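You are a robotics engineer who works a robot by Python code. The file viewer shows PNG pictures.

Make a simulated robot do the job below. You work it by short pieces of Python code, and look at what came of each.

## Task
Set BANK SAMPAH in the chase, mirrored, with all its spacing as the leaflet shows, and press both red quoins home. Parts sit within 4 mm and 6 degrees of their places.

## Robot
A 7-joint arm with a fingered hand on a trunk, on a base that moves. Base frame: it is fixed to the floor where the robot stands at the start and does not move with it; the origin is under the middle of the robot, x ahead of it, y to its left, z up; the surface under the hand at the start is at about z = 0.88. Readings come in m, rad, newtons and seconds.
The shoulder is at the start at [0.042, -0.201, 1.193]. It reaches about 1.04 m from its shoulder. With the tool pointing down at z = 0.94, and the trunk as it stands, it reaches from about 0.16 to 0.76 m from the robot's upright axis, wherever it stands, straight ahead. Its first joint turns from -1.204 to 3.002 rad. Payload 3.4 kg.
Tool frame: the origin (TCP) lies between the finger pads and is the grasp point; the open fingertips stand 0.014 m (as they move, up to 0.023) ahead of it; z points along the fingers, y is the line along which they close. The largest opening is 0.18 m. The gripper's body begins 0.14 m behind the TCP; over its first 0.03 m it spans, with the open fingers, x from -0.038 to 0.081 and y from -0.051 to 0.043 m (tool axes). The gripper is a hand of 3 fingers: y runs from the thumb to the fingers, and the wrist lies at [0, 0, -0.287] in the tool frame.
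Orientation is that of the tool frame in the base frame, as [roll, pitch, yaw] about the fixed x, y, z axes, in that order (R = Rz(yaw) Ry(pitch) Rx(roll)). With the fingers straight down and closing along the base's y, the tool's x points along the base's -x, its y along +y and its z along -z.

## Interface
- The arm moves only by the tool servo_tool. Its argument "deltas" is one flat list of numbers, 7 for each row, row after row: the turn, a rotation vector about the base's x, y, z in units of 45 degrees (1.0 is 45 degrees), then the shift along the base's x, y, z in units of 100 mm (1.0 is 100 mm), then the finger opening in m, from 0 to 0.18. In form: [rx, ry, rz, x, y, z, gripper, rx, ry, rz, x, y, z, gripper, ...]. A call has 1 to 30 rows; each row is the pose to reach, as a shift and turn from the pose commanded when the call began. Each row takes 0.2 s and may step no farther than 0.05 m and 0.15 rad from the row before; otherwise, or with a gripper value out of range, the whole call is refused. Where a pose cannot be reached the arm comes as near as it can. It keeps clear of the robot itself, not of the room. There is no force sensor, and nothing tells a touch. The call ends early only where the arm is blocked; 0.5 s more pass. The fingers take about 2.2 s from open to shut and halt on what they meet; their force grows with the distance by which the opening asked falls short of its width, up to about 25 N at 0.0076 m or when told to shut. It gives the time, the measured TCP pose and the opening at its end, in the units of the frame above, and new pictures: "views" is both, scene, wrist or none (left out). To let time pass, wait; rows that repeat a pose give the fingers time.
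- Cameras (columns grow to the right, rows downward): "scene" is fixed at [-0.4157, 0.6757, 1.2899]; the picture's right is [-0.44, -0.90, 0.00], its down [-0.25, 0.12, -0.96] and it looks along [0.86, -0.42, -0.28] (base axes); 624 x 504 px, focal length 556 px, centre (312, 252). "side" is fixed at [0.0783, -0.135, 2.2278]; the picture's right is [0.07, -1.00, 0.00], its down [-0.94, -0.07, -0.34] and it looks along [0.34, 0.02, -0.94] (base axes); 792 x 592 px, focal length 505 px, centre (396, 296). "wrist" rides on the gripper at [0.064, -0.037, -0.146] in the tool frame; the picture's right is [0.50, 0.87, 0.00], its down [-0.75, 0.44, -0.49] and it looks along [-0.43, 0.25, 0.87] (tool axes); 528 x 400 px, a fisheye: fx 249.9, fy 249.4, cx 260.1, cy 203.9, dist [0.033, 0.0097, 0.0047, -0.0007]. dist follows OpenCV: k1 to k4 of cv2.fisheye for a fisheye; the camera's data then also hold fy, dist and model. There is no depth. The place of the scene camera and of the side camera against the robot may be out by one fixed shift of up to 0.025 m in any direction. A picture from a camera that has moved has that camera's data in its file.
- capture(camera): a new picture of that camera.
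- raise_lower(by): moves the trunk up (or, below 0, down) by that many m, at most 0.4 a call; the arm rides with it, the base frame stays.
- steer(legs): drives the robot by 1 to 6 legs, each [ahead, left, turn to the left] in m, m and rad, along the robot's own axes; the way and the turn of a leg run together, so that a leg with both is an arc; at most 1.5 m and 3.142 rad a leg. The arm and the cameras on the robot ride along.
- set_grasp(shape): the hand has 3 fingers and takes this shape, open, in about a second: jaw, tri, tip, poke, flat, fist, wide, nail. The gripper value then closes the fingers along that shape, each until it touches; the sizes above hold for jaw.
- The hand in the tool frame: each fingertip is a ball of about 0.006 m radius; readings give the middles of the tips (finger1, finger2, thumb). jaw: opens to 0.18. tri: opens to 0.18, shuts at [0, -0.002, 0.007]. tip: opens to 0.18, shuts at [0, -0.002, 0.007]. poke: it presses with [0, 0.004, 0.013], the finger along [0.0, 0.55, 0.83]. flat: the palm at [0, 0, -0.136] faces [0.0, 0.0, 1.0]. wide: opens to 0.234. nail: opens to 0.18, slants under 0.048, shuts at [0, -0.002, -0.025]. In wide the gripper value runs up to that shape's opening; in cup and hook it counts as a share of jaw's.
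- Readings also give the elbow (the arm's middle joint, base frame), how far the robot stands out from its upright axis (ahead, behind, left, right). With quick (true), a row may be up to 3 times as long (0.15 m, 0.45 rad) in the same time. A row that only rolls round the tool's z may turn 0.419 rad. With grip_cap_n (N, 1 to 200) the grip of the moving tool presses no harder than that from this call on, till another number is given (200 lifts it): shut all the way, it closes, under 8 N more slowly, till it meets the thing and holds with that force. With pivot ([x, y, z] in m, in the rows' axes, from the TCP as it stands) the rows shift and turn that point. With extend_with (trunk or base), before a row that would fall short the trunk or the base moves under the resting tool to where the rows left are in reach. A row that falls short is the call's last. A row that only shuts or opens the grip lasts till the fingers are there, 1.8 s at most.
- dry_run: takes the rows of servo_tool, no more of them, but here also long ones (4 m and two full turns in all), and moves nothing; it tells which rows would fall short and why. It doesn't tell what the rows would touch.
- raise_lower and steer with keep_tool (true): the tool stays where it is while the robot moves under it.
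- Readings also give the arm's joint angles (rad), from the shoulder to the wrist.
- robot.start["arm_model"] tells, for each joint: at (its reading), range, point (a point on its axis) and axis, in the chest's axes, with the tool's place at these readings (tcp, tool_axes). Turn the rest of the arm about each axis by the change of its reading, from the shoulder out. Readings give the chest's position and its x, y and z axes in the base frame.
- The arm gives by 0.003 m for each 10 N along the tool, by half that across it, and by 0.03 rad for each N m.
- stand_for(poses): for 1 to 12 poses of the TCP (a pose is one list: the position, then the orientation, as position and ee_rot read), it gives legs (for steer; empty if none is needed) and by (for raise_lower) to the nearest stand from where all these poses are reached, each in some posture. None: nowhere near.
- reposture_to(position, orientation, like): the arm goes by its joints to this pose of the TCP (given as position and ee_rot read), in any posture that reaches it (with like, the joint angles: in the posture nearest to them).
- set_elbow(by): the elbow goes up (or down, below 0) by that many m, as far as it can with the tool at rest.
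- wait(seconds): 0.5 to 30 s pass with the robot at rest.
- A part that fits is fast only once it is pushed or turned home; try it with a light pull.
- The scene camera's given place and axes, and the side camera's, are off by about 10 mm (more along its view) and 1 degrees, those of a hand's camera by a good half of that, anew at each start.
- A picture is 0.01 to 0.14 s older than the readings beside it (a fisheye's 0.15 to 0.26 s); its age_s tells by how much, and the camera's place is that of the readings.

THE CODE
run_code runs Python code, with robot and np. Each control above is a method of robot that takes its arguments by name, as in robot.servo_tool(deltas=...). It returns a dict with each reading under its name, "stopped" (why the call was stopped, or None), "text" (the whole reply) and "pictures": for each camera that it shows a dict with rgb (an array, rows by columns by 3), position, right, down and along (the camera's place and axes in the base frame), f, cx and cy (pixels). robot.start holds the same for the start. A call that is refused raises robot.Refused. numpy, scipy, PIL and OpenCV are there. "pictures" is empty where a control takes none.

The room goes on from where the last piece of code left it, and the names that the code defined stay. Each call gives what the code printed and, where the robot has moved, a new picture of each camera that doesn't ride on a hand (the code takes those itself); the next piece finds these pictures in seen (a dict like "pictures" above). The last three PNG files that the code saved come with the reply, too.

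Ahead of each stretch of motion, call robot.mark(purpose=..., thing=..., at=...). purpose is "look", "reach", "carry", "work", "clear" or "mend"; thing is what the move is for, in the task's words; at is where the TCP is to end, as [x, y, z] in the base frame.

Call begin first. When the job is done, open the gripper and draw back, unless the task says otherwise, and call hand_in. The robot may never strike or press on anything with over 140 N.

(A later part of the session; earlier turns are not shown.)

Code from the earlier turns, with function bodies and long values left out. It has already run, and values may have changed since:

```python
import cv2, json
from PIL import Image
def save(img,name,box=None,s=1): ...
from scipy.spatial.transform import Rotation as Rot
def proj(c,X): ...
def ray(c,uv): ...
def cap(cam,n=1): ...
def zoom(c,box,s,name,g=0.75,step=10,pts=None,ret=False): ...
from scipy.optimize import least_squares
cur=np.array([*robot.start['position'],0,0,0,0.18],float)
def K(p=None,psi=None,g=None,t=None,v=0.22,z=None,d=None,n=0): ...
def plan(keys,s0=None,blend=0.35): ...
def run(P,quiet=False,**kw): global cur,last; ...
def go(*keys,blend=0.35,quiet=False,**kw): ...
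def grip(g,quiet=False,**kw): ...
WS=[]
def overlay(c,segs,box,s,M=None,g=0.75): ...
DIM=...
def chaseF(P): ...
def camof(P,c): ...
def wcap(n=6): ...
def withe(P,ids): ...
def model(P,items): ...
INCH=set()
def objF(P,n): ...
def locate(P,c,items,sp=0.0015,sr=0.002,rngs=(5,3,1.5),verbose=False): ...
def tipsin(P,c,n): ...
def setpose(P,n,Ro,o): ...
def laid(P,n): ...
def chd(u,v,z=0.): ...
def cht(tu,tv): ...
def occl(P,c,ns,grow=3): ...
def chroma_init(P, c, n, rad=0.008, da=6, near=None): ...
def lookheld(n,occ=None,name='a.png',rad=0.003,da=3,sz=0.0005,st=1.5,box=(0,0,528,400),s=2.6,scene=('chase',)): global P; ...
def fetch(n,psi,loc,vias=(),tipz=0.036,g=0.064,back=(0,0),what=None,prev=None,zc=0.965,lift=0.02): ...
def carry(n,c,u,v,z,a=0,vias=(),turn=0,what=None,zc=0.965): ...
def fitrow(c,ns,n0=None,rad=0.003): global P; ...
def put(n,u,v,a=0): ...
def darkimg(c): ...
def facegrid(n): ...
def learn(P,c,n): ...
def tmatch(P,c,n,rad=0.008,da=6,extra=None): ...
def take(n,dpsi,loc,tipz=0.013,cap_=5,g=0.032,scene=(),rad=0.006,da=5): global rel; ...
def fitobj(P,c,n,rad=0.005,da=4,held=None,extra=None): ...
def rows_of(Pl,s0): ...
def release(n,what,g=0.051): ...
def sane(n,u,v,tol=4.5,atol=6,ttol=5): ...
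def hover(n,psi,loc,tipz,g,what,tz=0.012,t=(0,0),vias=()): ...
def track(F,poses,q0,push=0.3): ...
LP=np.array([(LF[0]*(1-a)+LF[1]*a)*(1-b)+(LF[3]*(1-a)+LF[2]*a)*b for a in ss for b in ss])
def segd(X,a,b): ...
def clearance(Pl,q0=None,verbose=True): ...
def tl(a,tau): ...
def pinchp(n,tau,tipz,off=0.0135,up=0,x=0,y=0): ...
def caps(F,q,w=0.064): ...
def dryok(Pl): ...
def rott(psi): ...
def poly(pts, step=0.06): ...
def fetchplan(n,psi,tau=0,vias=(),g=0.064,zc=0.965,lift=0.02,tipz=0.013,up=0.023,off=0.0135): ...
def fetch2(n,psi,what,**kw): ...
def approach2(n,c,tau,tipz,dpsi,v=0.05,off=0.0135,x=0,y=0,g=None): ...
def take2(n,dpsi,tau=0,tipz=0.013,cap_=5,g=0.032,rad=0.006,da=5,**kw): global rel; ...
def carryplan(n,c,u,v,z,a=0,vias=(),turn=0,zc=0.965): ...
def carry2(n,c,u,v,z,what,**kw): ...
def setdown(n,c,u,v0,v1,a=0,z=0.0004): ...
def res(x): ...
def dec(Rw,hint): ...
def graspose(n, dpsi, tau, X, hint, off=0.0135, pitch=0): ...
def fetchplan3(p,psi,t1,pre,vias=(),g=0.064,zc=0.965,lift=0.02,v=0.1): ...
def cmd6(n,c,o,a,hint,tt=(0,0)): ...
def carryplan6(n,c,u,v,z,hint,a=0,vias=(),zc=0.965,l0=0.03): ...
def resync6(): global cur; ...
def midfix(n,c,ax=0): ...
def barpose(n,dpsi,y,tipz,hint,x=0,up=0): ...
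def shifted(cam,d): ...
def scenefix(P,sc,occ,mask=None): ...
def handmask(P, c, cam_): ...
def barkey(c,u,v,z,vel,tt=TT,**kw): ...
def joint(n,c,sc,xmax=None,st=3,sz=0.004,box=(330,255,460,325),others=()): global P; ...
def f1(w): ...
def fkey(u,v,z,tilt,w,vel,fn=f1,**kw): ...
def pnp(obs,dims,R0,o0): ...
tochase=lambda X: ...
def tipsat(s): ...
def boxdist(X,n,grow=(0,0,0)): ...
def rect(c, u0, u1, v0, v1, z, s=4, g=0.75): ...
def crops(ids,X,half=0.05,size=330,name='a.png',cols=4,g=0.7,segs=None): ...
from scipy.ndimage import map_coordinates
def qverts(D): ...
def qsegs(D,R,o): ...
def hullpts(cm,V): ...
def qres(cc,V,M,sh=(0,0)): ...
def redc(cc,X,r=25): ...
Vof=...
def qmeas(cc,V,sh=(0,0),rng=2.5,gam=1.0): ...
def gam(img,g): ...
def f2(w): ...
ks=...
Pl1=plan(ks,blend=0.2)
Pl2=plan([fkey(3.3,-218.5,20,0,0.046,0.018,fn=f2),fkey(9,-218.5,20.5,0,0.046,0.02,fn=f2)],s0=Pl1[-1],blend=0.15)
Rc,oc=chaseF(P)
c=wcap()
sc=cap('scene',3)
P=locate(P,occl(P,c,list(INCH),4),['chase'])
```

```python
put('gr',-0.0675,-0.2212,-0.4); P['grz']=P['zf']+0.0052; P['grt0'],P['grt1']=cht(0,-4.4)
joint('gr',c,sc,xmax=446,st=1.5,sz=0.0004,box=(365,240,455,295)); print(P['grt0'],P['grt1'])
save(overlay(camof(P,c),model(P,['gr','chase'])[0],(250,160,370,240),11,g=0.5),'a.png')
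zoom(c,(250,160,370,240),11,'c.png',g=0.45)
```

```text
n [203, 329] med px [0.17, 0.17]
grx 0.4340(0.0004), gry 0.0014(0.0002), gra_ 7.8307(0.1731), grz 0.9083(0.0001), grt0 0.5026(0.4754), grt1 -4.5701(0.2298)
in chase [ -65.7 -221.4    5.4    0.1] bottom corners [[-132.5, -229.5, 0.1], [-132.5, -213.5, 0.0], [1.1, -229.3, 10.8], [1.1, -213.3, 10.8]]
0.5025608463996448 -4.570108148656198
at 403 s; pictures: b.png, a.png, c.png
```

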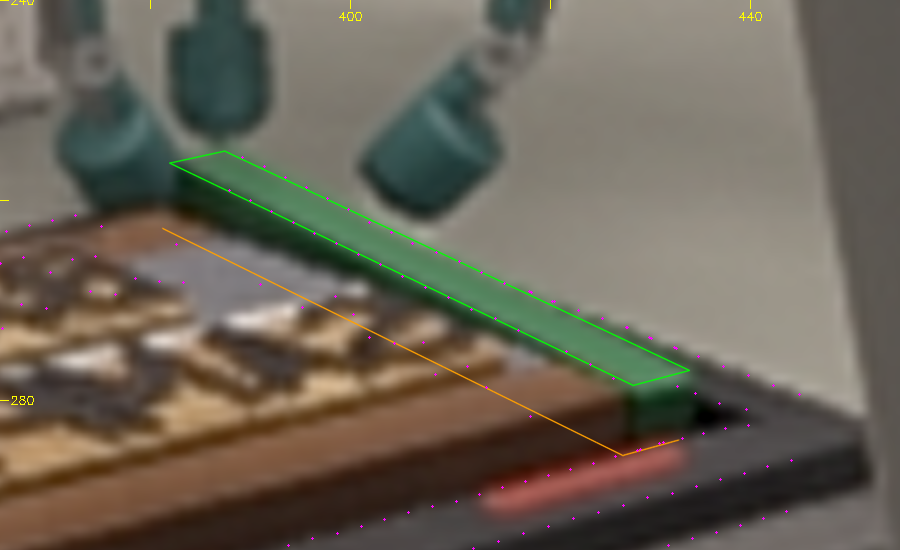

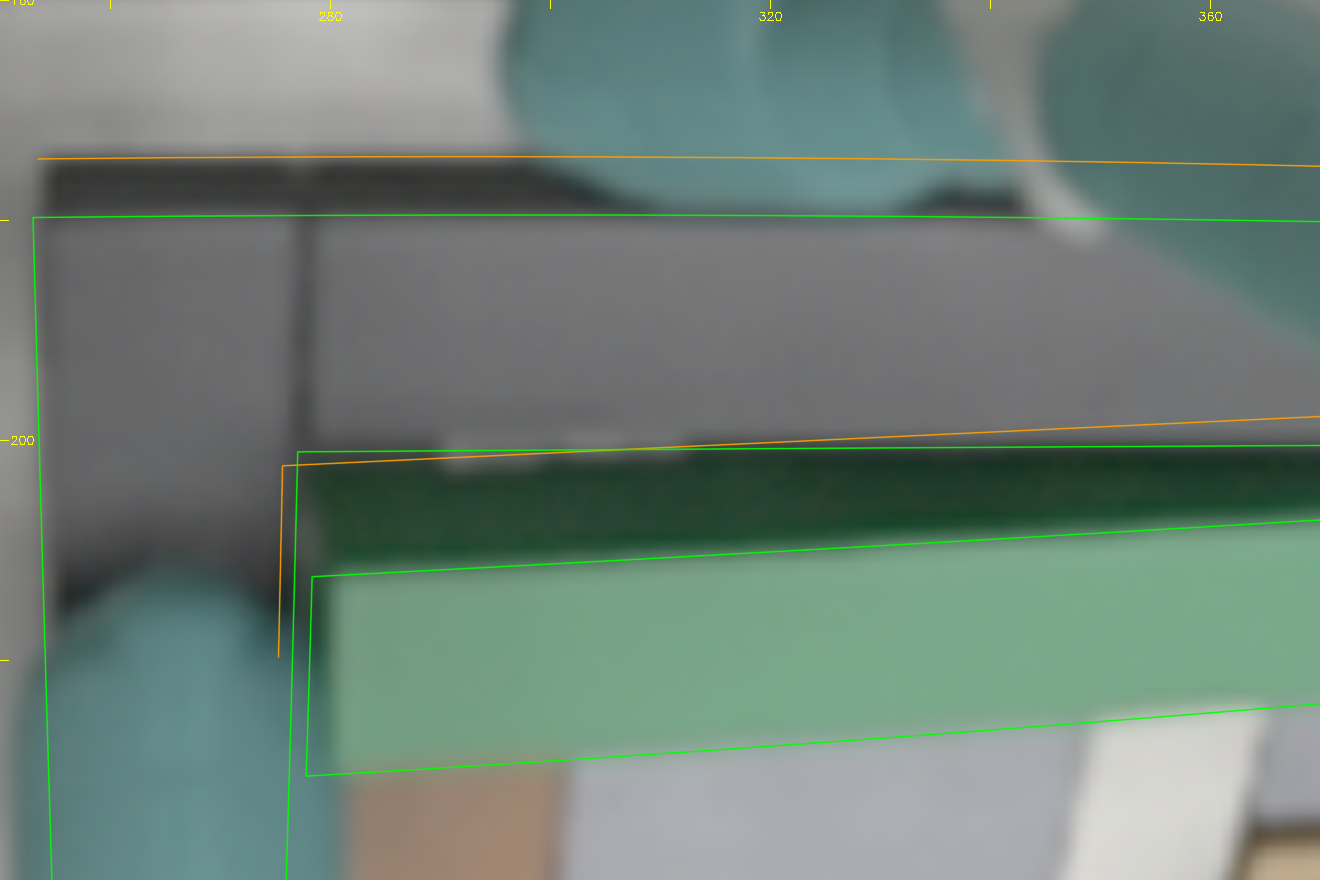

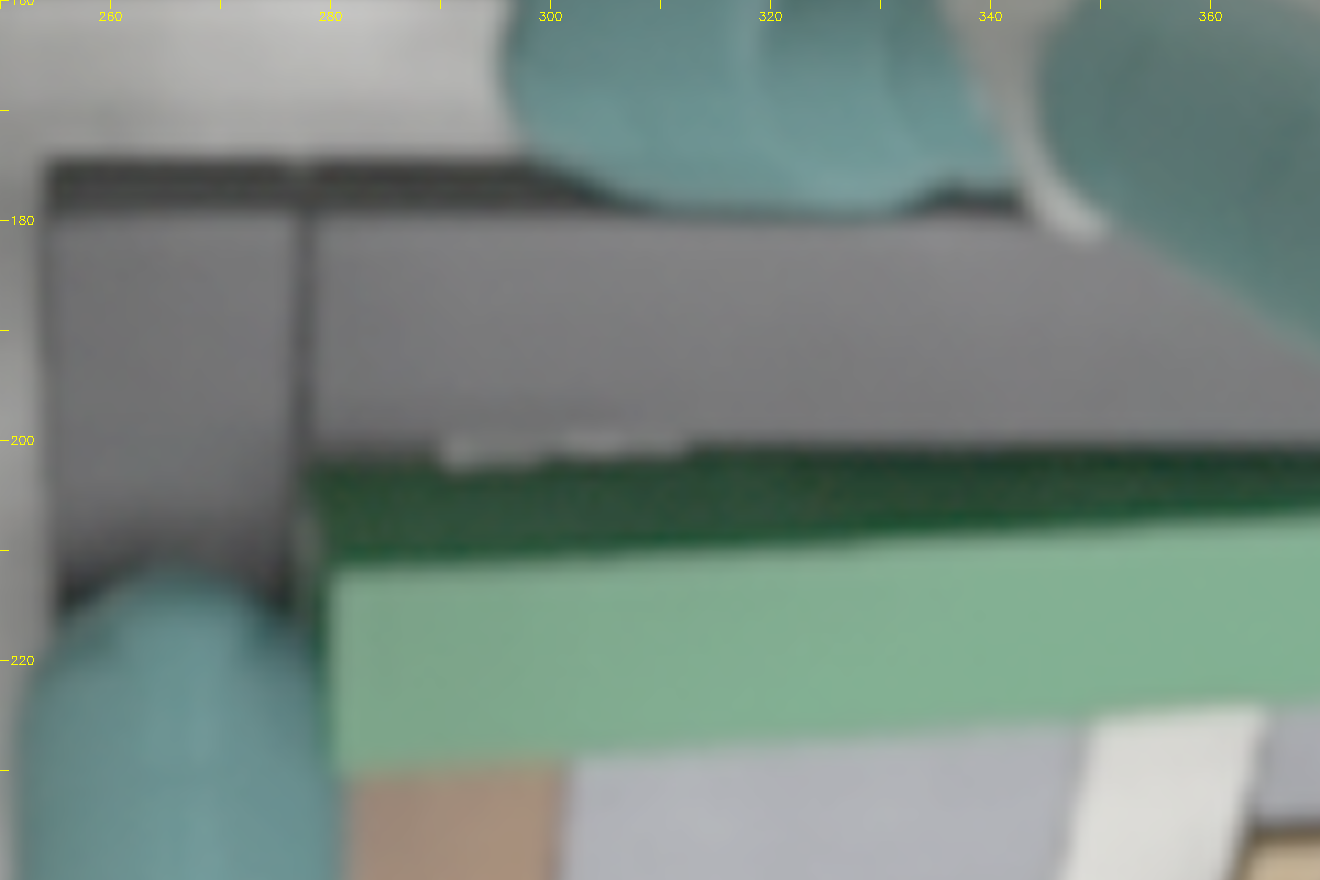

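```python
go(K(d=chd(-0.0074,0.0004,-0.0010),v=0.015),K(d=(0,0,0),n=1),K(d=chd(0.006,0,0.001),v=0.02),blend=0.12)
laid(P,'gr'); put('gr',-0.069,-0.2205,0)
c=wcap(); sc=cap('scene',3); P=withe(P,[c['id']]); P=locate(P,occl(P,c,list(INCH),4),['chase']); print(tipsin(P,c,'chase').tolist())
Image.fromarray(np.vstack([rect(c,25,-178,22,-252,15,5)])).save('a.png')
save(overlay(camof(P,sc),model(P,['gr'])[0],(350,235,460,305),12),'b.png')
```

```text
t 404.6 pos [ 0.5102 -0.0154  0.9286] err mm [-0.9 -1.3 -0.4] rot err deg [-0.07 -0.01 -0.09] w 0.0441 stop None
   tips [[0.0254, 0.0139, 0.0073], [-0.0254, 0.0134, 0.0076], [0.0006, -0.0293, 0.0068]] q [1.449, 1.255, -1.353, 1.845, -1.616, 1.637, 1.248]
view 123 [[-0.9, -1.3, -0.4, -1.2, -0.2, -1.6], [-2.5, 1.4, -0.3, -1.7, 1.4, -1.3]]
n 56 tool err mm/mrad [-2.9 -0.3  0.2 -1.9  0.8 -4.1]
[[-19.1, -262.1, 922.0], [7.1, -218.5, 921.6], [30.7, -262.6, 922.4], [5.8, -247.2, 929.2]]
at 405 s; pictures: scene, side, a.png, b.png
```

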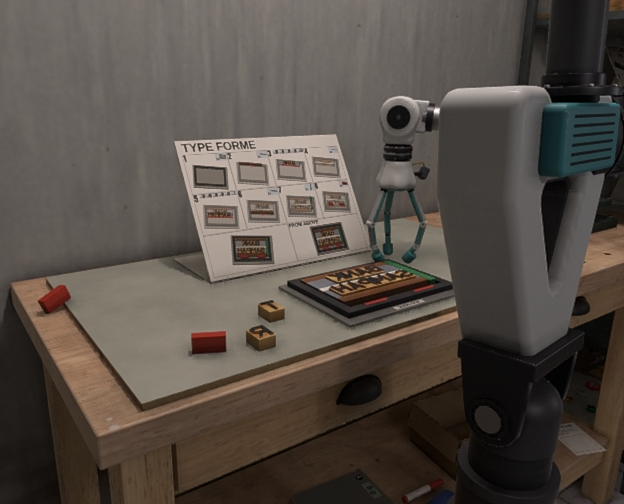

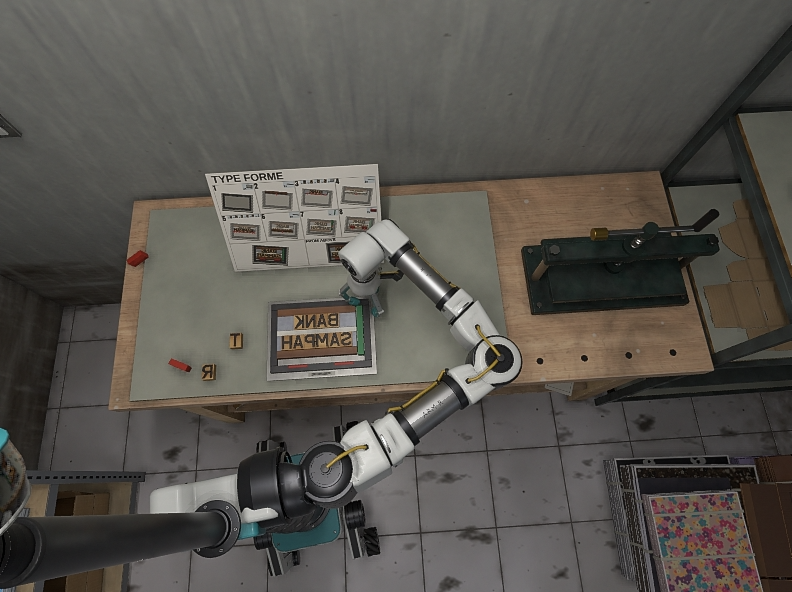

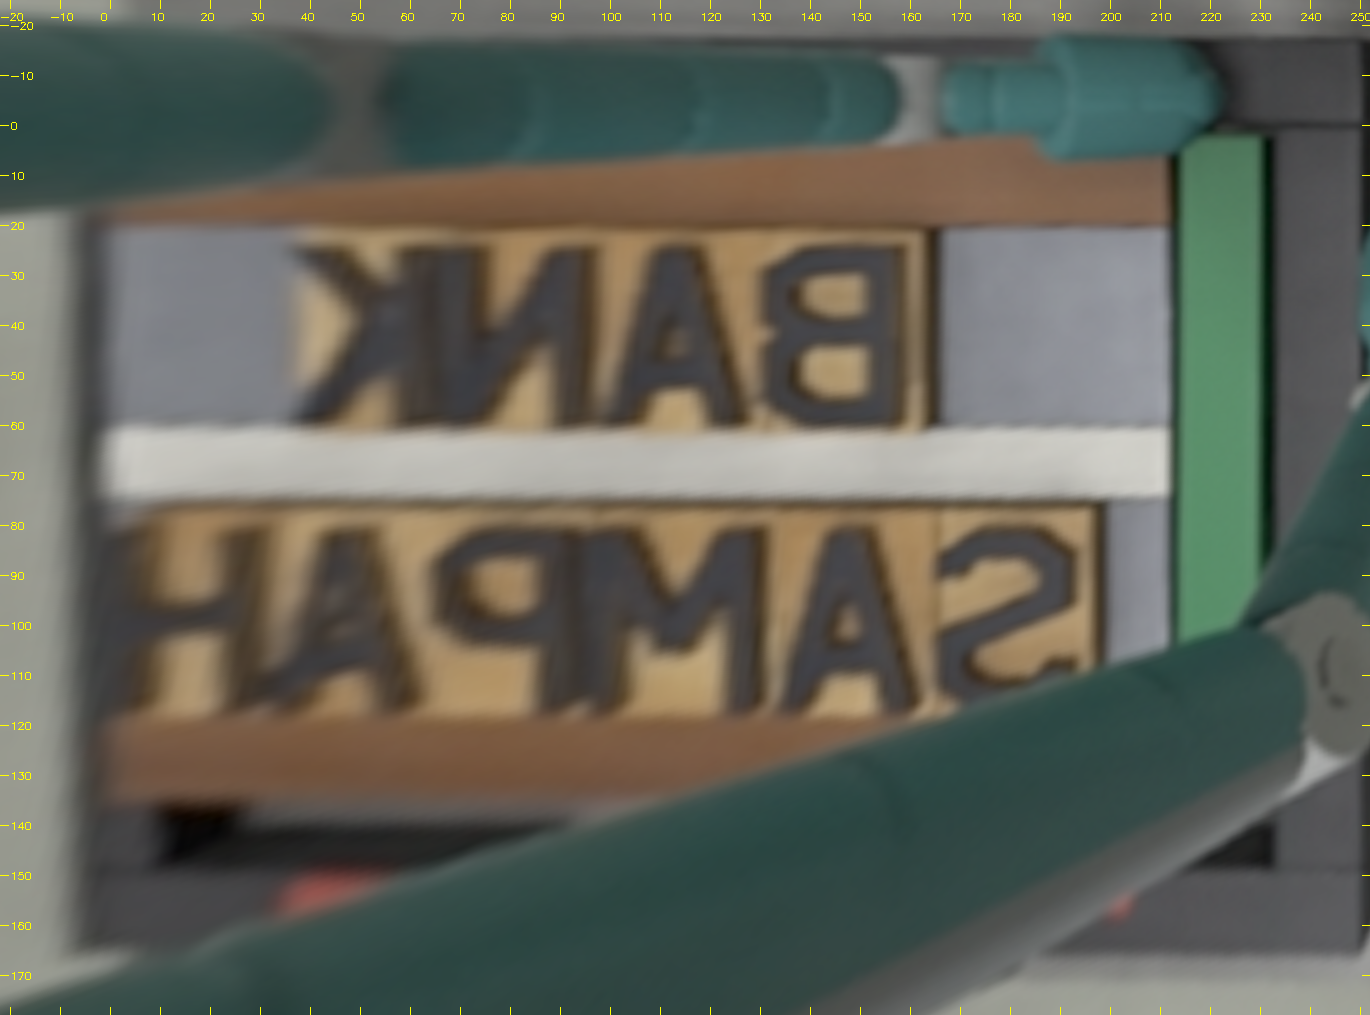

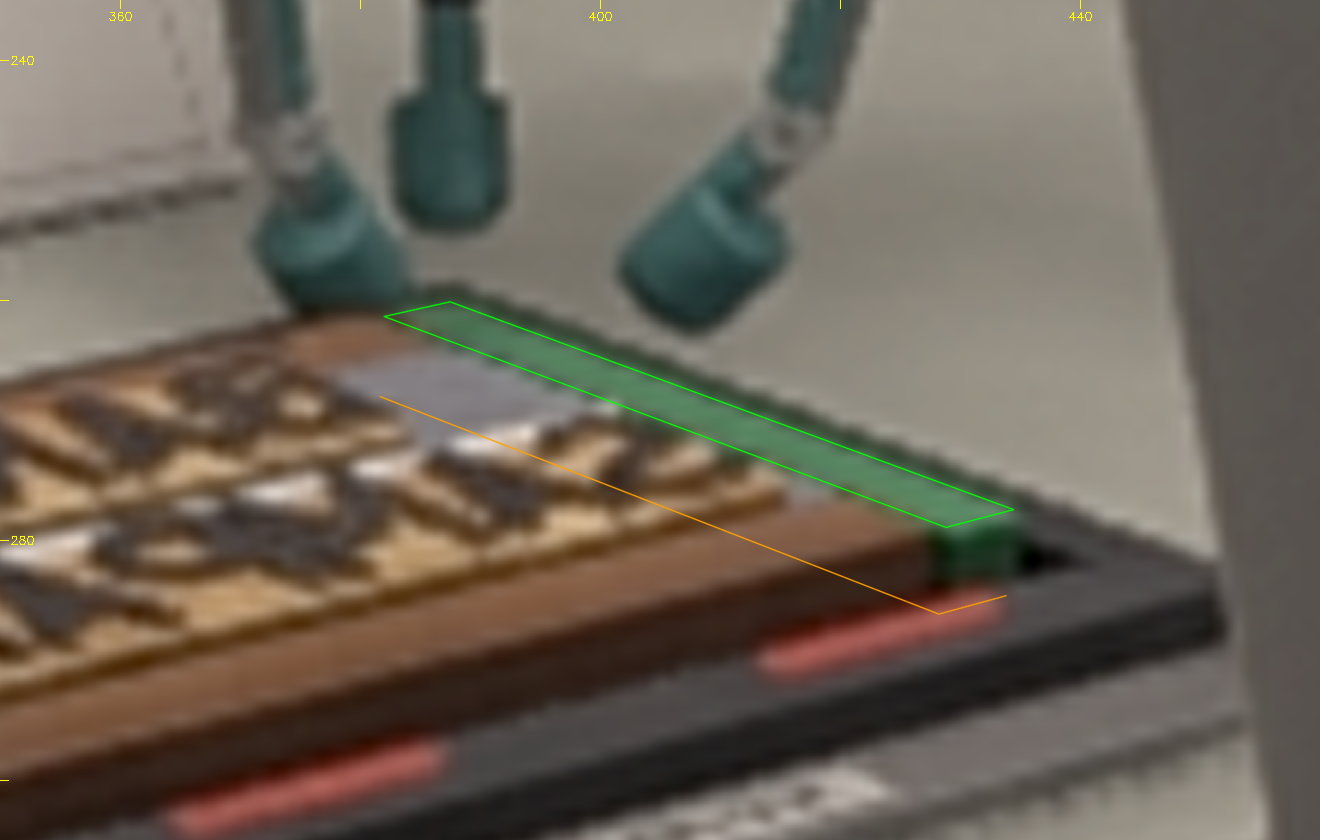

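```python
put('gr',-0.0692,-0.2208,0)
print(LP.shape,LP.min(0),LP.max(0))
# leaflet plane from its points
cL=LP.mean(0); U_,S_,Vt=np.linalg.svd(LP-cL,full_matrices=False); print(S_,Vt)
zoom(WS[115],(0,165,100,285),9,'a.png'); zoom(WS[119],(0,165,100,285),9,'b.png'); zoom(WS[105],(100,200,200,300),10,'c.png')
```

```text
(625, 3) [ 0.573 -0.046  0.894] [0.779 0.387 1.157]
[3.1343 2.2663 0.0058] [[ 0.1445 -0.9895  0.0035]
 [ 0.4845  0.0738  0.8717]
 [ 0.8628  0.1243 -0.4901]]
at 405 s; pictures: a.png, b.png, c.png
```

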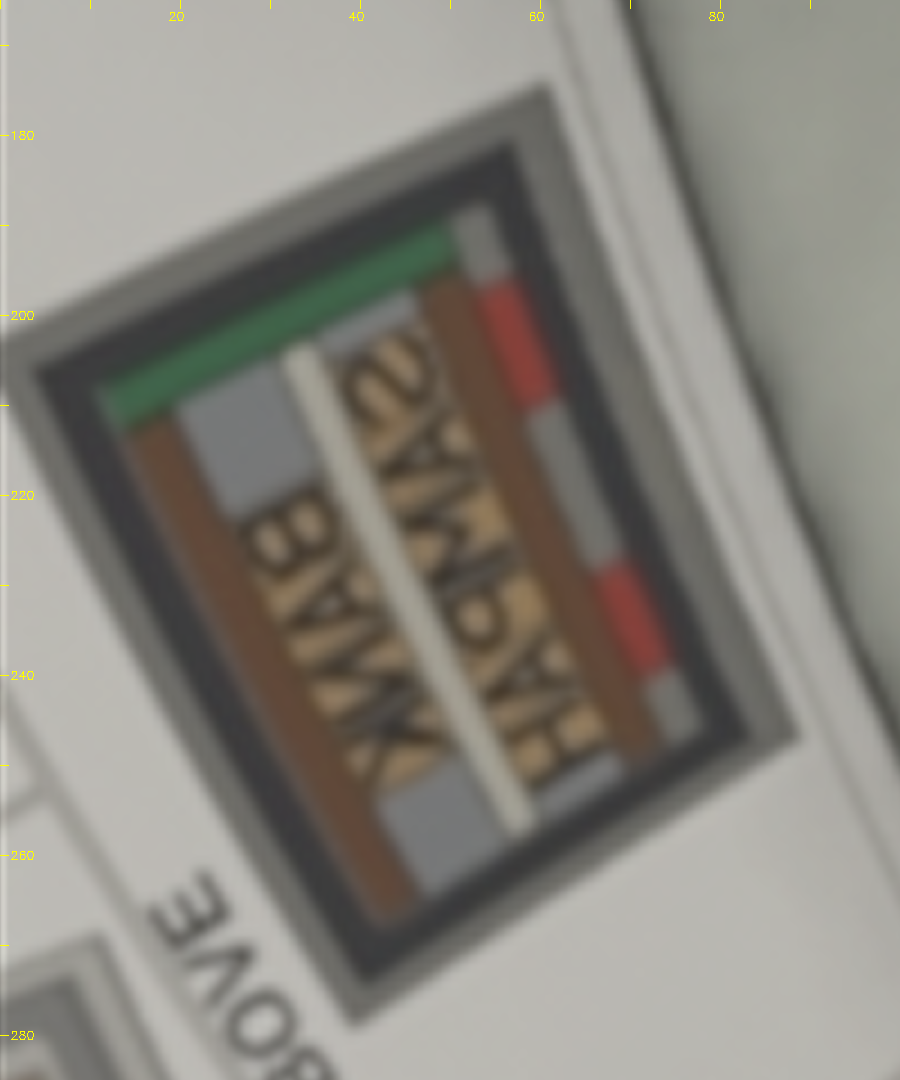

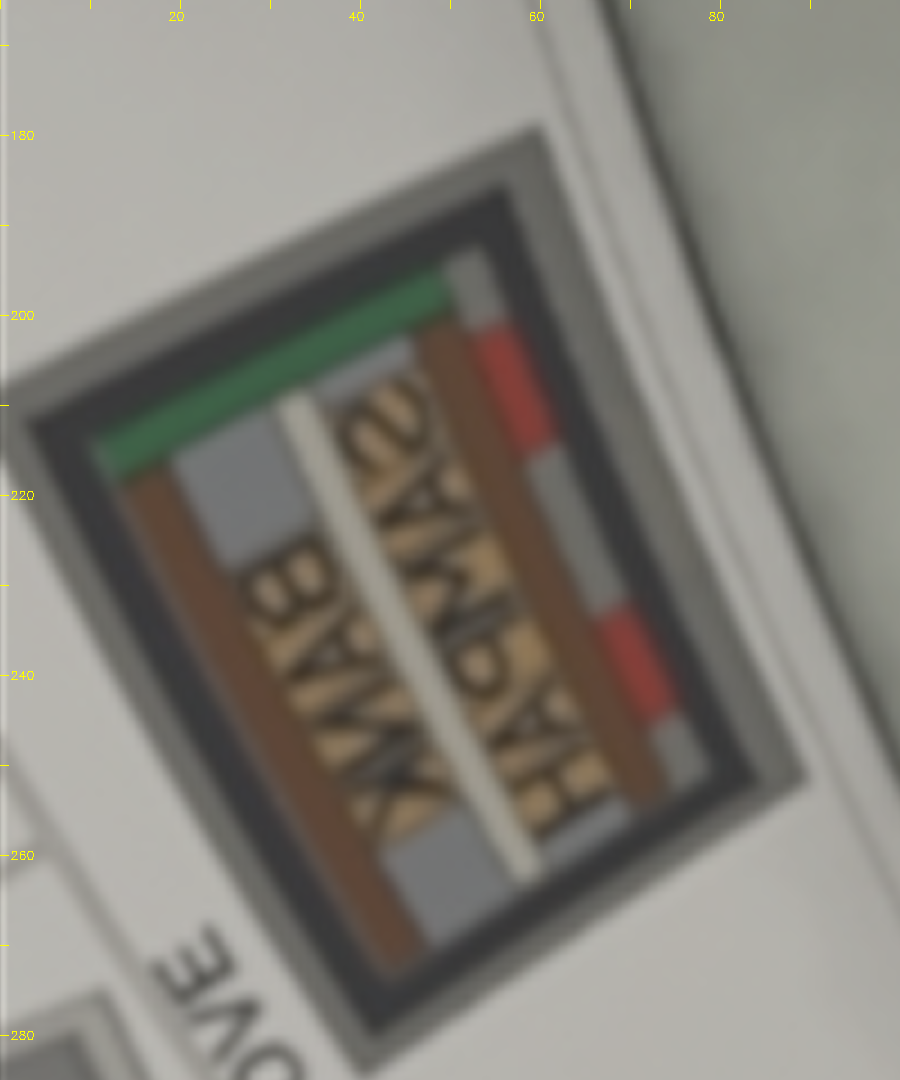

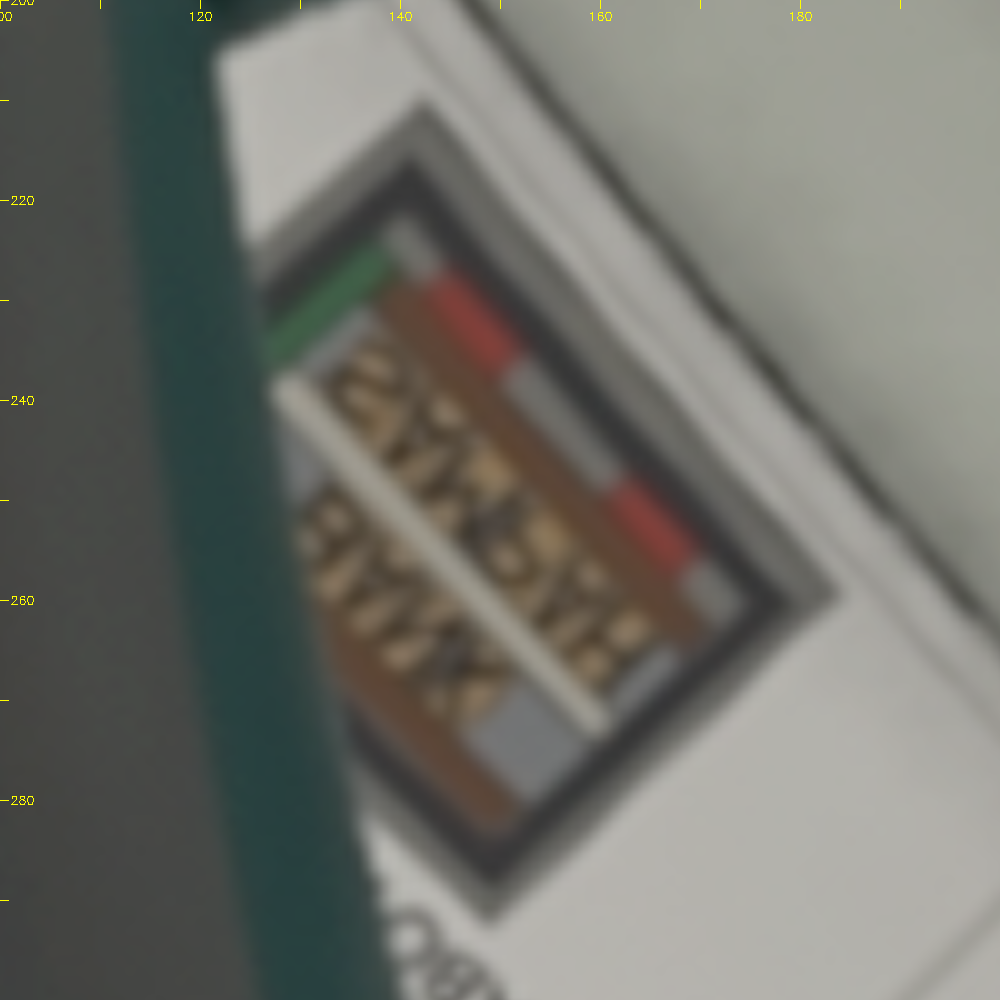

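```python
def leafrect(cc,corn,s=4):
    cm=camof(P,cc); d=ray(cm,np.array(corn,float)); a=d.mean(0); a/=np.linalg.norm(a); b=np.cross(a,[0,0,1.]); b/=np.linalg.norm(b); c_=np.cross(a,b)
    q=np.c_[d@b,d@c_]/(d@a)[:,None]
    src=np.array([[18,18],[18,-248],[-171.2,-248],[-171.2,18]],np.float32)
    Hm=cv2.getPerspectiveTransform(src,q.astype(np.float32))
    U,V=np.meshgrid(np.arange(35,-195,-1/s),np.arange(35,-265,-1/s),indexing='ij'); h=np.stack([U,V,np.ones_like(U)],-1)@Hm.T; h=h[...,:2]/h[...,2:]
    X=np.array(cm['position'])+0.25*(a+h[...,:1]*b+h[...,1:]*c_); uv=proj(cm,X.reshape(-1,3)).reshape(*U.shape,2).astype(np.float32)
    return cv2.remap(np.ascontiguousarray(cc['rgb']).astype(np.float32),uv[...,0],uv[...,1],cv2.INTER_CUBIC)
A=leafrect(WS[115],[(40.6,274.9),(3.4,205.6),(56.4,180.6),(83.2,246.9)])
B=leafrect(WS[119],[(41.8,280.4),(2.6,211.7),(55.6,185.4),(84.3,251.3)])
acc=[A]
for im in [B]+[leafrect(WS[i],[(41.8+dx,280.4+dy),(2.6+dx,211.7+dy),(55.6+dx,185.4+dy),(84.3+dx,251.3+dy)]) for i,dx,dy in []]:
    W_=np.eye(3,dtype=np.float32); _,W_=cv2.findTransformECC(A.mean(2),im.mean(2),W_,cv2.MOTION_HOMOGRAPHY,(3,100,1e-6)); acc.append(cv2.warpPerspective(im,W_,A.shape[1::-1],flags=cv2.INTER_CUBIC+cv2.WARP_INVERSE_MAP))
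LF=np.mean(acc,0); im=np.clip((LF-15)*1.6,0,255).astype(np.uint8).copy()
for u in range(30,-195,-10):
    y=int((35-u)*4); cv2.line(im,(0,y),(10,y),(255,0,0),1); cv2.putText(im,str(-u),(12,y+4),0,0.35,(255,0,0),1)
for v in range(30,-265,-10):
    x_=int((35-v)*4); cv2.line(im,(x_,0),(x_,10),(255,0,0),1); cv2.putText(im,str(-v),(x_-10,22),0,0.35,(255,0,0),1)
Image.fromarray(im).save('a.png')
def edges(prof,x0,s=4,thr=0.6):
    g_=np.linalg.norm(np.gradient(prof,axis=0),axis=1); from scipy.ndimage import gaussian_filter1d as gf; g_=gf(g_,1.5)
    return [round(x0-k/s,1) for k in range(2,len(g_)-2) if g_[k]>thr and g_[k]>=g_[k-1] and g_[k]>g_[k+1]]
iu=lambda u:int((35-u)*4)
for v0,v1 in[(-8,-35),(-175,-195),(-215,-225)]: print('col',v0,v1,edges(LF[:,iu(v0):iu(v1)].mean(1),35))
for u0,u1 in[(-6,-16),(-30,-55),(-66,-72),(-122,-132),(-141,-149)]: print('row',u0,u1,edges(LF[iu(u0):iu(u1)].mean(0),35))
Image.fromarray(rect(WS[107],-140,-178,22,-252,10.3,5)).save('b.png')
for i in (107,108,110,102,103):
    r_=rect(WS[i],-158,-161,0,-230,10.3,4,1).astype(float); pr=r_[9:11].mean(0) if False else None
    Rc,oc=chaseF(P); vv=np.arange(0,-230,-0.25); X=np.c_[np.full_like(vv,-0.1590),vv*1e-3,np.full_like(vv,P['zf']+0.0103)]@Rc.T+oc; uv=proj(camof(P,WS[i]),X)
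    pr=np.stack([map_coordinates(WS[i]['rgb'][...,k].astype(float),[uv[:,1],uv[:,0]],order=1) for k in range(3)],1); rd_=pr[:,0]-pr[:,1]; m=rd_>0.5*np.percentile(rd_,85); print(i,vv[1:][m[1:]!=m[:-1]])
```

```text
col -8 -35 [34.0, 31.0, 18.2, 3.0, -3.2, -21.5, -56.8, -63.5, -75.5, -92.8, -99.8, -117.0, -139.5, -155.2, -172.2, -193.2]
col -175 -195 [31.8, 18.8, 3.2, -2.5, -21.2, -57.0, -63.2, -76.5, -85.2, -93.2, -100.5, -107.5, -113.2, -118.2, -140.5, -155.2, -172.8]
col -215 -225 [31.5, 19.0, 3.0, -2.5, -139.8, -155.5, -172.8]
row -6 -16 [29.8, 17.8, 2.8, -210.8, -216.2, -229.8, -247.5, -262.0]
row -30 -55 [34.5, 30.2, 17.8, 1.0, -43.5, -48.0, -56.2, -67.8, -72.8, -78.0, -84.2, -97.8, -105.0, -113.5, -119.5, -130.5, -138.5, -146.0, -159.2, -166.8, -213.2, -229.8, -247.5, -262.2]
row -66 -72 [34.2, 30.8, 18.2, -0.5, -212.5, -229.5, -247.2, -262.5]
row -122 -132 [34.0, 31.8, 19.0, 5.0, -210.5, -216.8, -229.5, -247.2, -262.8]
row -141 -149 [33.8, 31.5, 18.8, 3.0, -27.8, -81.2, -148.8, -150.2, -202.2, -203.2, -230.8, -247.8, -262.5]
107 [ -28.    -79.   -150.   -200.75]
108 [ -28.    -78.75 -150.   -200.5 ]
110 [ -28.    -78.75 -149.75 -200.5 ]
102 [ -29.    -79.5  -150.   -187.25]
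103 [ -29.    -79.   -150.25 -195.5 ]
at 405 s; pictures: a.png, b.png
```

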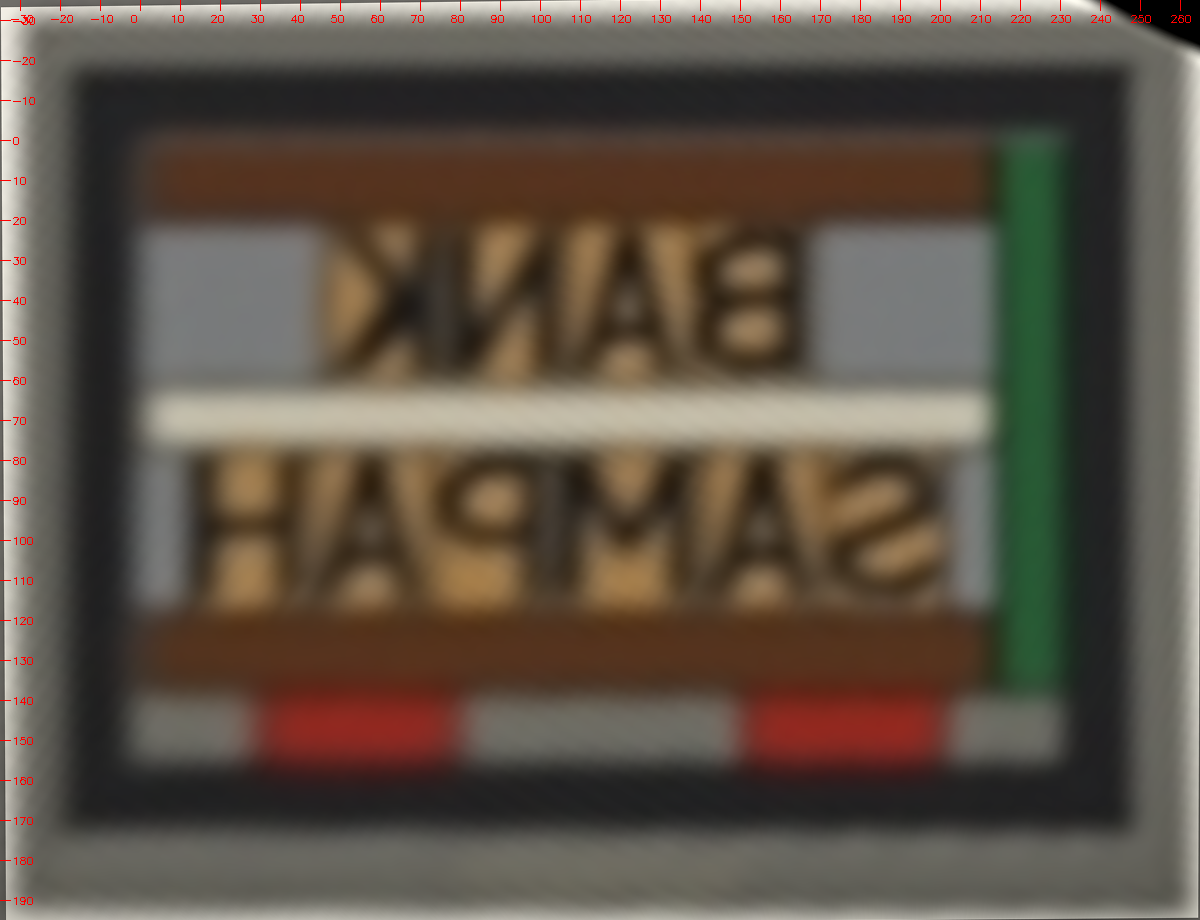

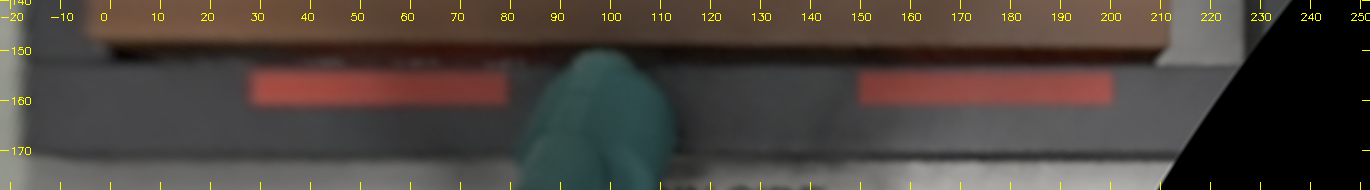

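```python
ids=[23,22,33,32,71,70,14,13,12,57,56,103,102]
for Hm0 in (0.009,0.014,0.018):
    Dq=np.r_[0.050,0.016,0.016,0.011,0.028,Hm0]
    x=np.r_[Dq,0.3000,0.4629,np.radians(72.3),[2.5,-2.6,1.4,-2.,-0.5,0.,1.4,1.4,0.4,1.3,0.2,0.1,-1.3,0.2,0.1,1.2,0.3,1.3,-2.1,0.4,-2.1,0.4,-1.7,-0.2,-1.7,0.3]]
    for it in range(5):
        Ms=[qmeas(WS[i],Vof(x),x[9+2*k:11+2*k],2.5,1.0) for k,i in enumerate(ids)]
        ff=lambda x: np.concatenate([qres(WS[i],Vof(x),Ms[k],x[9+2*k:11+2*k]) for k,i in enumerate(ids)]+[x[9:]*0.1,[(x[5]-Hm0)/0.0001]])
        s=least_squares(ff,x,x_scale=np.r_[[.001]*8,.02,np.ones(2*len(ids))],loss='soft_l1',f_scale=0.3); x=s.x
    print(np.round(x[:6]*1e3,2),np.round(x[6:8],4),np.round(np.degrees(x[8]),1),'cost %.2f'%s.cost,len(s.fun))
Xf=np.array([0.59,0.645,0.905]); ds=[]
for i in range(len(WS)):
    try:
        cm=camof(P,WS[i]); uv=proj(cm,np.array([Xf]))[0]; d=np.linalg.norm(np.array(cm['position'])-Xf)
        if 10<uv[0]<518 and 10<uv[1]<390 and np.dot(Xf-np.array(cm['position']),cm['along'])>0:
            x_,y_=int(uv[0]),int(uv[1]); pt=WS[i]['rgb'][y_-10:y_+10,x_-10:x_+10].astype(float); red=((pt[...,0]>1.7*pt[...,1])&(pt[...,0]>50)).mean()
            if red>0.1: ds.append((round(float(d),3),i,np.round(np.array(cm['position'])-Xf,2).tolist()))
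    except Exception as ex: pass
ds.sort(); print(*ds[:12],sep='\n')
sd=cap('side',4)
crops([d[1] for d in ds[:10]]+[sc,sd],Xf,half=0.055,g=0.6)
```

```text
[50.41 15.94 13.66 12.36 27.48  9.  ] [0.3    0.4629] 72.3 cost 17.06 1192
[50.37 15.85 14.37 12.41 27.51 14.  ] [0.2994 0.4628] 72.3 cost 16.04 1189
[50.31 15.64 15.2  12.45 27.6  18.  ] [0.2997 0.4628] 72.3 cost 16.02 1190
(0.19, 67, [-0.09, 0.12, 0.11])
(0.207, 63, [0.02, -0.13, 0.16])
(0.211, 66, [-0.09, 0.13, 0.14])
(0.217, 33, [-0.13, -0.06, 0.16])
(0.223, 62, [0.02, -0.12, 0.18])
(0.236, 32, [-0.13, -0.06, 0.19])
(0.256, 16, [0.02, -0.2, 0.16])
(0.256, 17, [0.02, -0.2, 0.16])
(0.256, 18, [0.02, -0.2, 0.16])
(0.27, 15, [0.02, -0.19, 0.19])
(0.271, 54, [0.11, -0.15, 0.19])
(0.374, 29, [-0.12, -0.32, 0.16])
at 405 s; pictures: a.png
```

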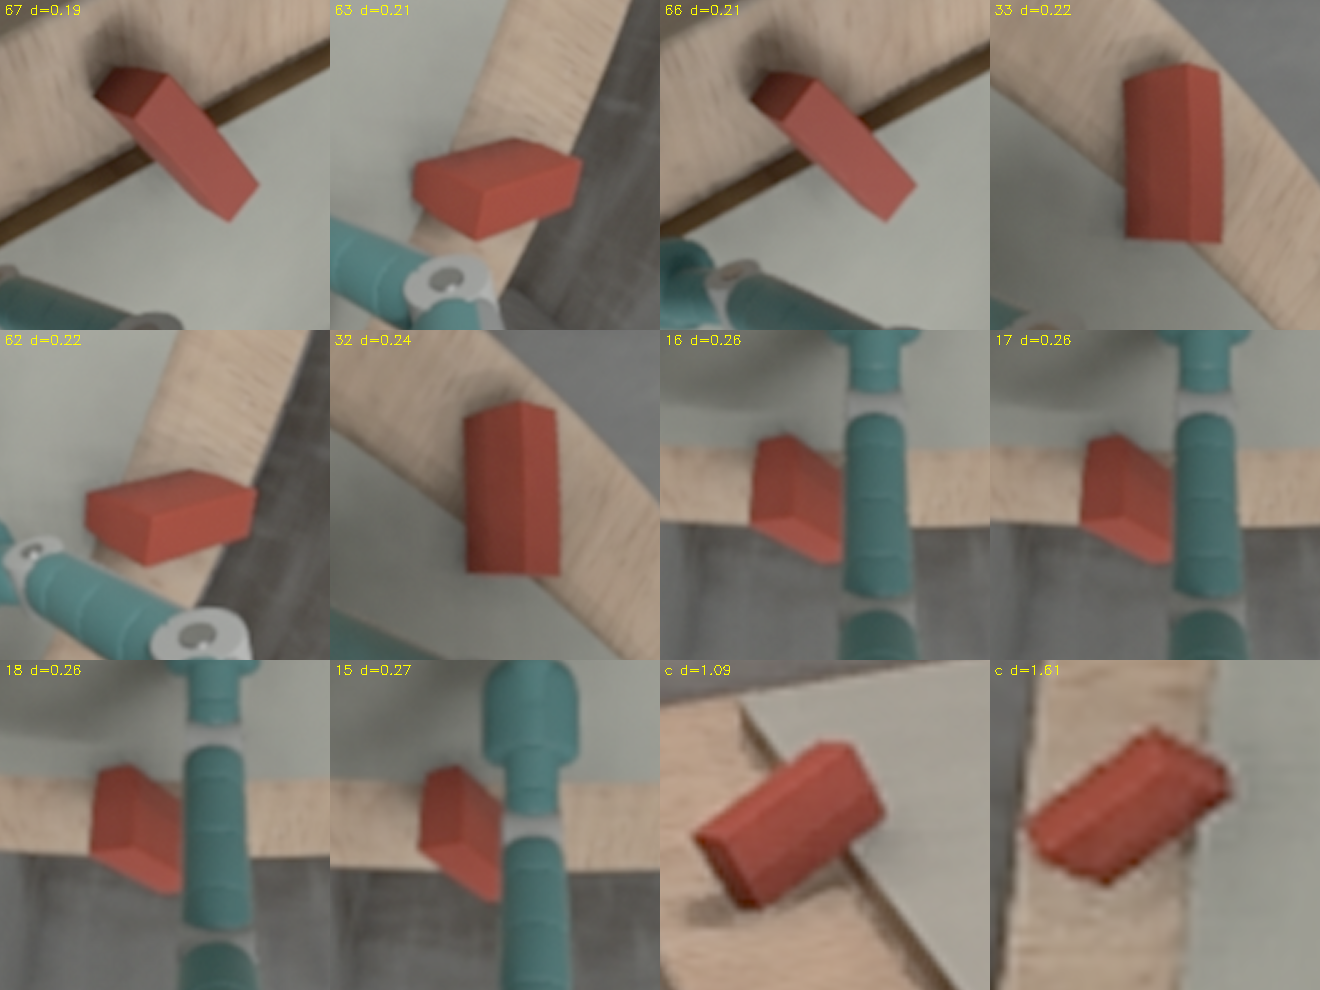

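```python
QD=np.r_[0.0502,0.016,0.0155,0.012,0.0277,0.014]
P['uL'],P['uW'],P['uH']=0.0502,0.016,0.0277; DIM['Q1']=DIM['Q2']=('uL','uW','uH')
def qmeas(cc,V,sh=(0,0),rng=2.5,hand=True):
    cm=camof(P,cc); h=hullpts(cm,V); img=cc['rgb'].astype(float)/255
    uvc=proj(cm,V.mean(0)[None])[0]+sh; out=[]
    for a,b in zip(h,np.roll(h,-1)):
        A,B=proj(cm,V[[a,b]]); n=int(np.linalg.norm(A-B)/1.2)
        if n<2: continue
        for f in (np.arange(n)+0.5)/n:
            if min(f,1-f)*np.linalg.norm(A-B)<0.8: continue
            q=proj(cm,np.array([V[a]+(V[b]-V[a])*(f+k) for k in(0,0.01)]))+sh; t=q[1]-q[0]; t/=np.linalg.norm(t); nn=np.array([t[1],-t[0]]); nn*=np.sign(nn@(q[0]-uvc))
            s=np.linspace(-rng,rng,21); pts=q[0]+s[:,None]*nn
            if pts.min()<1 or pts[:,0].max()>img.shape[1]-2 or pts[:,1].max()>img.shape[0]-2: continue
            pr=np.stack([map_coordinates(img[...,k],[pts[:,1],pts[:,0]],order=1) for k in range(3)],1); ci,co=pr[0],pr[-1]
            if not(ci[0]>1.6*ci[1] and ci[1]<1.4*ci[2] and co[0]<1.55*co[1] and co[0]>0.85*co[1] and np.linalg.norm(ci-co)>0.1): continue
            al=(pr-ci)@(co-ci)/((co-ci)@(co-ci)); k=np.argmax(al>0.5); s0=s[k-1]+(0.5-al[k-1])/(al[k]-al[k-1])*(s[1]-s[0])
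            out.append((a,b,f,*(q[0]+s0*nn),*nn))
    return np.array(out).reshape(-1,7)
def qfit(n,views,rngs=(4,4,3,2.5,2.5),shw=0.0,sp=0.01,sr=0.2,sz=None,st=None,D=None):
    R0,o0=objF(P,n); D=QD if D is None else D; ctr=np.array([0,0,0.018]); m0=o0+R0@ctr; x=np.zeros(6+(2*len(views) if shw else 0))
    def pose(x): R=Rot.from_rotvec(x[3:6]).as_matrix()@R0; return R,m0+x[:3]-R@ctr
    Vf=lambda x:qverts(D)@pose(x)[0].T+pose(x)[1]; sh=lambda x,k:x[6+2*k:8+2*k] if shw else np.zeros(2)
    sg=np.array([sp,sp,sz or sp,st or sr,st or sr,sr])
    for rg in rngs:
        Ms=[qmeas(v,Vf(x),sh(x,k),rg) for k,v in enumerate(views)]
        ff=lambda x:np.concatenate([qres(v,Vf(x),Ms[k],sh(x,k)) for k,v in enumerate(views)]+[x[:6]/sg*0.5,x[6:]*shw])
        s=least_squares(ff,x,x_scale=np.r_[[.001]*3,[.02]*3,np.ones(len(x)-6)],loss='soft_l1',f_scale=0.4); x=s.x
    R,o=pose(x); setpose(P,n,R,o); sd_=np.sqrt(np.diag(np.linalg.inv(s.jac.T@s.jac)))*0.5
    print(n,[len(m) for m in Ms],'med %.2f'%np.median(np.abs(s.fun[:sum(len(m) for m in Ms)])),'o',np.round(o,4),'ypr',np.round(Rot.from_matrix(R).as_euler('ZYX',degrees=True),1),'moved',np.round(x[:3]*1e3,1),np.round(np.degrees(x[3:6]),1),'sd',np.round(sd_[:3]*1e3,1),np.round(np.degrees(sd_[3:6]),1),np.round(x[6:],1))
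    return R,o
views=[WS[i] for i in (67,63,66,33,62,32)]
# coarse start by mask overlap
from scipy.optimize import minimize
from scipy.ndimage import distance_transform_edt as edt
def redmask(cc): im=cc['rgb'].astype(float); return (im[...,0]>1.7*im[...,1])&(im[...,0]>35)&(im[...,1]<1.4*im[...,2])
obs_=[]
for v in views:
    m=redmask(v).astype(np.uint8); n_,lab,st_,ce=cv2.connectedComponentsWithStats(m); uv=proj(camof(P,v),Xf[None])[0]
    k=1+np.argmin(np.linalg.norm(ce[1:]-uv,axis=1)+1e3*(st_[1:,4]<100)); yy,xx=np.nonzero(lab==k); dirs=np.array([[np.cos(a),np.sin(a)] for a in np.arange(24)*np.pi/12]); obs_.append((np.c_[xx,yy]@dirs.T).max(0)+0.3)
best=None
for a0 in(-47,):
  for pit in(-30,-15):
    for rol in(-30,0,30,70,-70):
        fn=lambda x:np.concatenate([(proj(camof(P,v),(qverts(QD)-[0,0,0.014])@Rot.from_euler('ZYX',x[3:]).as_matrix().T+x[:3])@dirs.T).max(0)-ob for v,ob in zip(views,obs_)])
        s=least_squares(fn,np.r_[Xf,np.radians([a0,pit,rol])],x_scale=[.001]*3+[.02]*3); print(round(s.cost),np.round(s.x[:3],4),np.round(np.degrees(s.x[3:])))
        if best is None or s.cost<best.cost: best=s
Rq=Rot.from_euler('ZYX',best.x[3:]).as_matrix(); setpose(P,'Q2',Rq,best.x[:3]-Rq@[0,0,0.014])
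Rq,oq=qfit('Q2',views,shw=0.2)
print(np.round(qverts(QD)@Rq.T+oq,4))
crops([67,63,66,33,62,32,sc,sd],Xf,half=0.055,g=0.6,segs=qsegs(QD,Rq,oq))
```

```text
3216 [0.5956 0.6498 0.9043] [-51.   4.  28.]
3216 [0.5956 0.6498 0.9043] [-51.   4.  28.]
3216 [0.5956 0.6498 0.9043] [-51.   4.  28.]
3206 [0.5955 0.6504 0.9053] [-54.  -1.  42.]
3216 [0.5956 0.6498 0.9043] [-51.   4.  28.]
3216 [0.5956 0.6498 0.9043] [-51.   4.  28.]
3221 [0.5957 0.6496 0.9041] [-50.   5.  22.]
3216 [0.5956 0.6498 0.9043] [-51.   4.  28.]
3206 [0.5955 0.6504 0.9053] [-54.  -1.  42.]
3216 [0.5956 0.6498 0.9043] [-51.   4.  28.]
Q2 [40, 85, 28, 49, 80, 44] med 0.56 o [0.6095 0.6379 0.8953] ypr [-51.5  -5.7  52.3] moved [  4.4 -19.   -2.1] [  2.6 -11.1   2.7] sd [1.1 1.6 0.8] [0.9 0.5 0.3] [ -0.6 -13.8  17.2   8.1  -1.6 -12.3  18.3 -25.8  18.5   7.1  14.6 -21.7]
[[0.5723 0.6415 0.9033]
 [0.5814 0.6477 0.8952]
 [0.5914 0.6547 0.888 ]
 [0.5792 0.6486 0.9159]
 [0.5881 0.6546 0.9074]
 [0.5965 0.6601 0.8975]
 [0.6034 0.6024 0.9083]
 [0.6126 0.6087 0.9002]
 [0.6225 0.6157 0.893 ]
 [0.6103 0.6095 0.9209]
 [0.6192 0.6155 0.9124]
 [0.6277 0.621  0.9025]]
at 405 s; pictures: a.png
```

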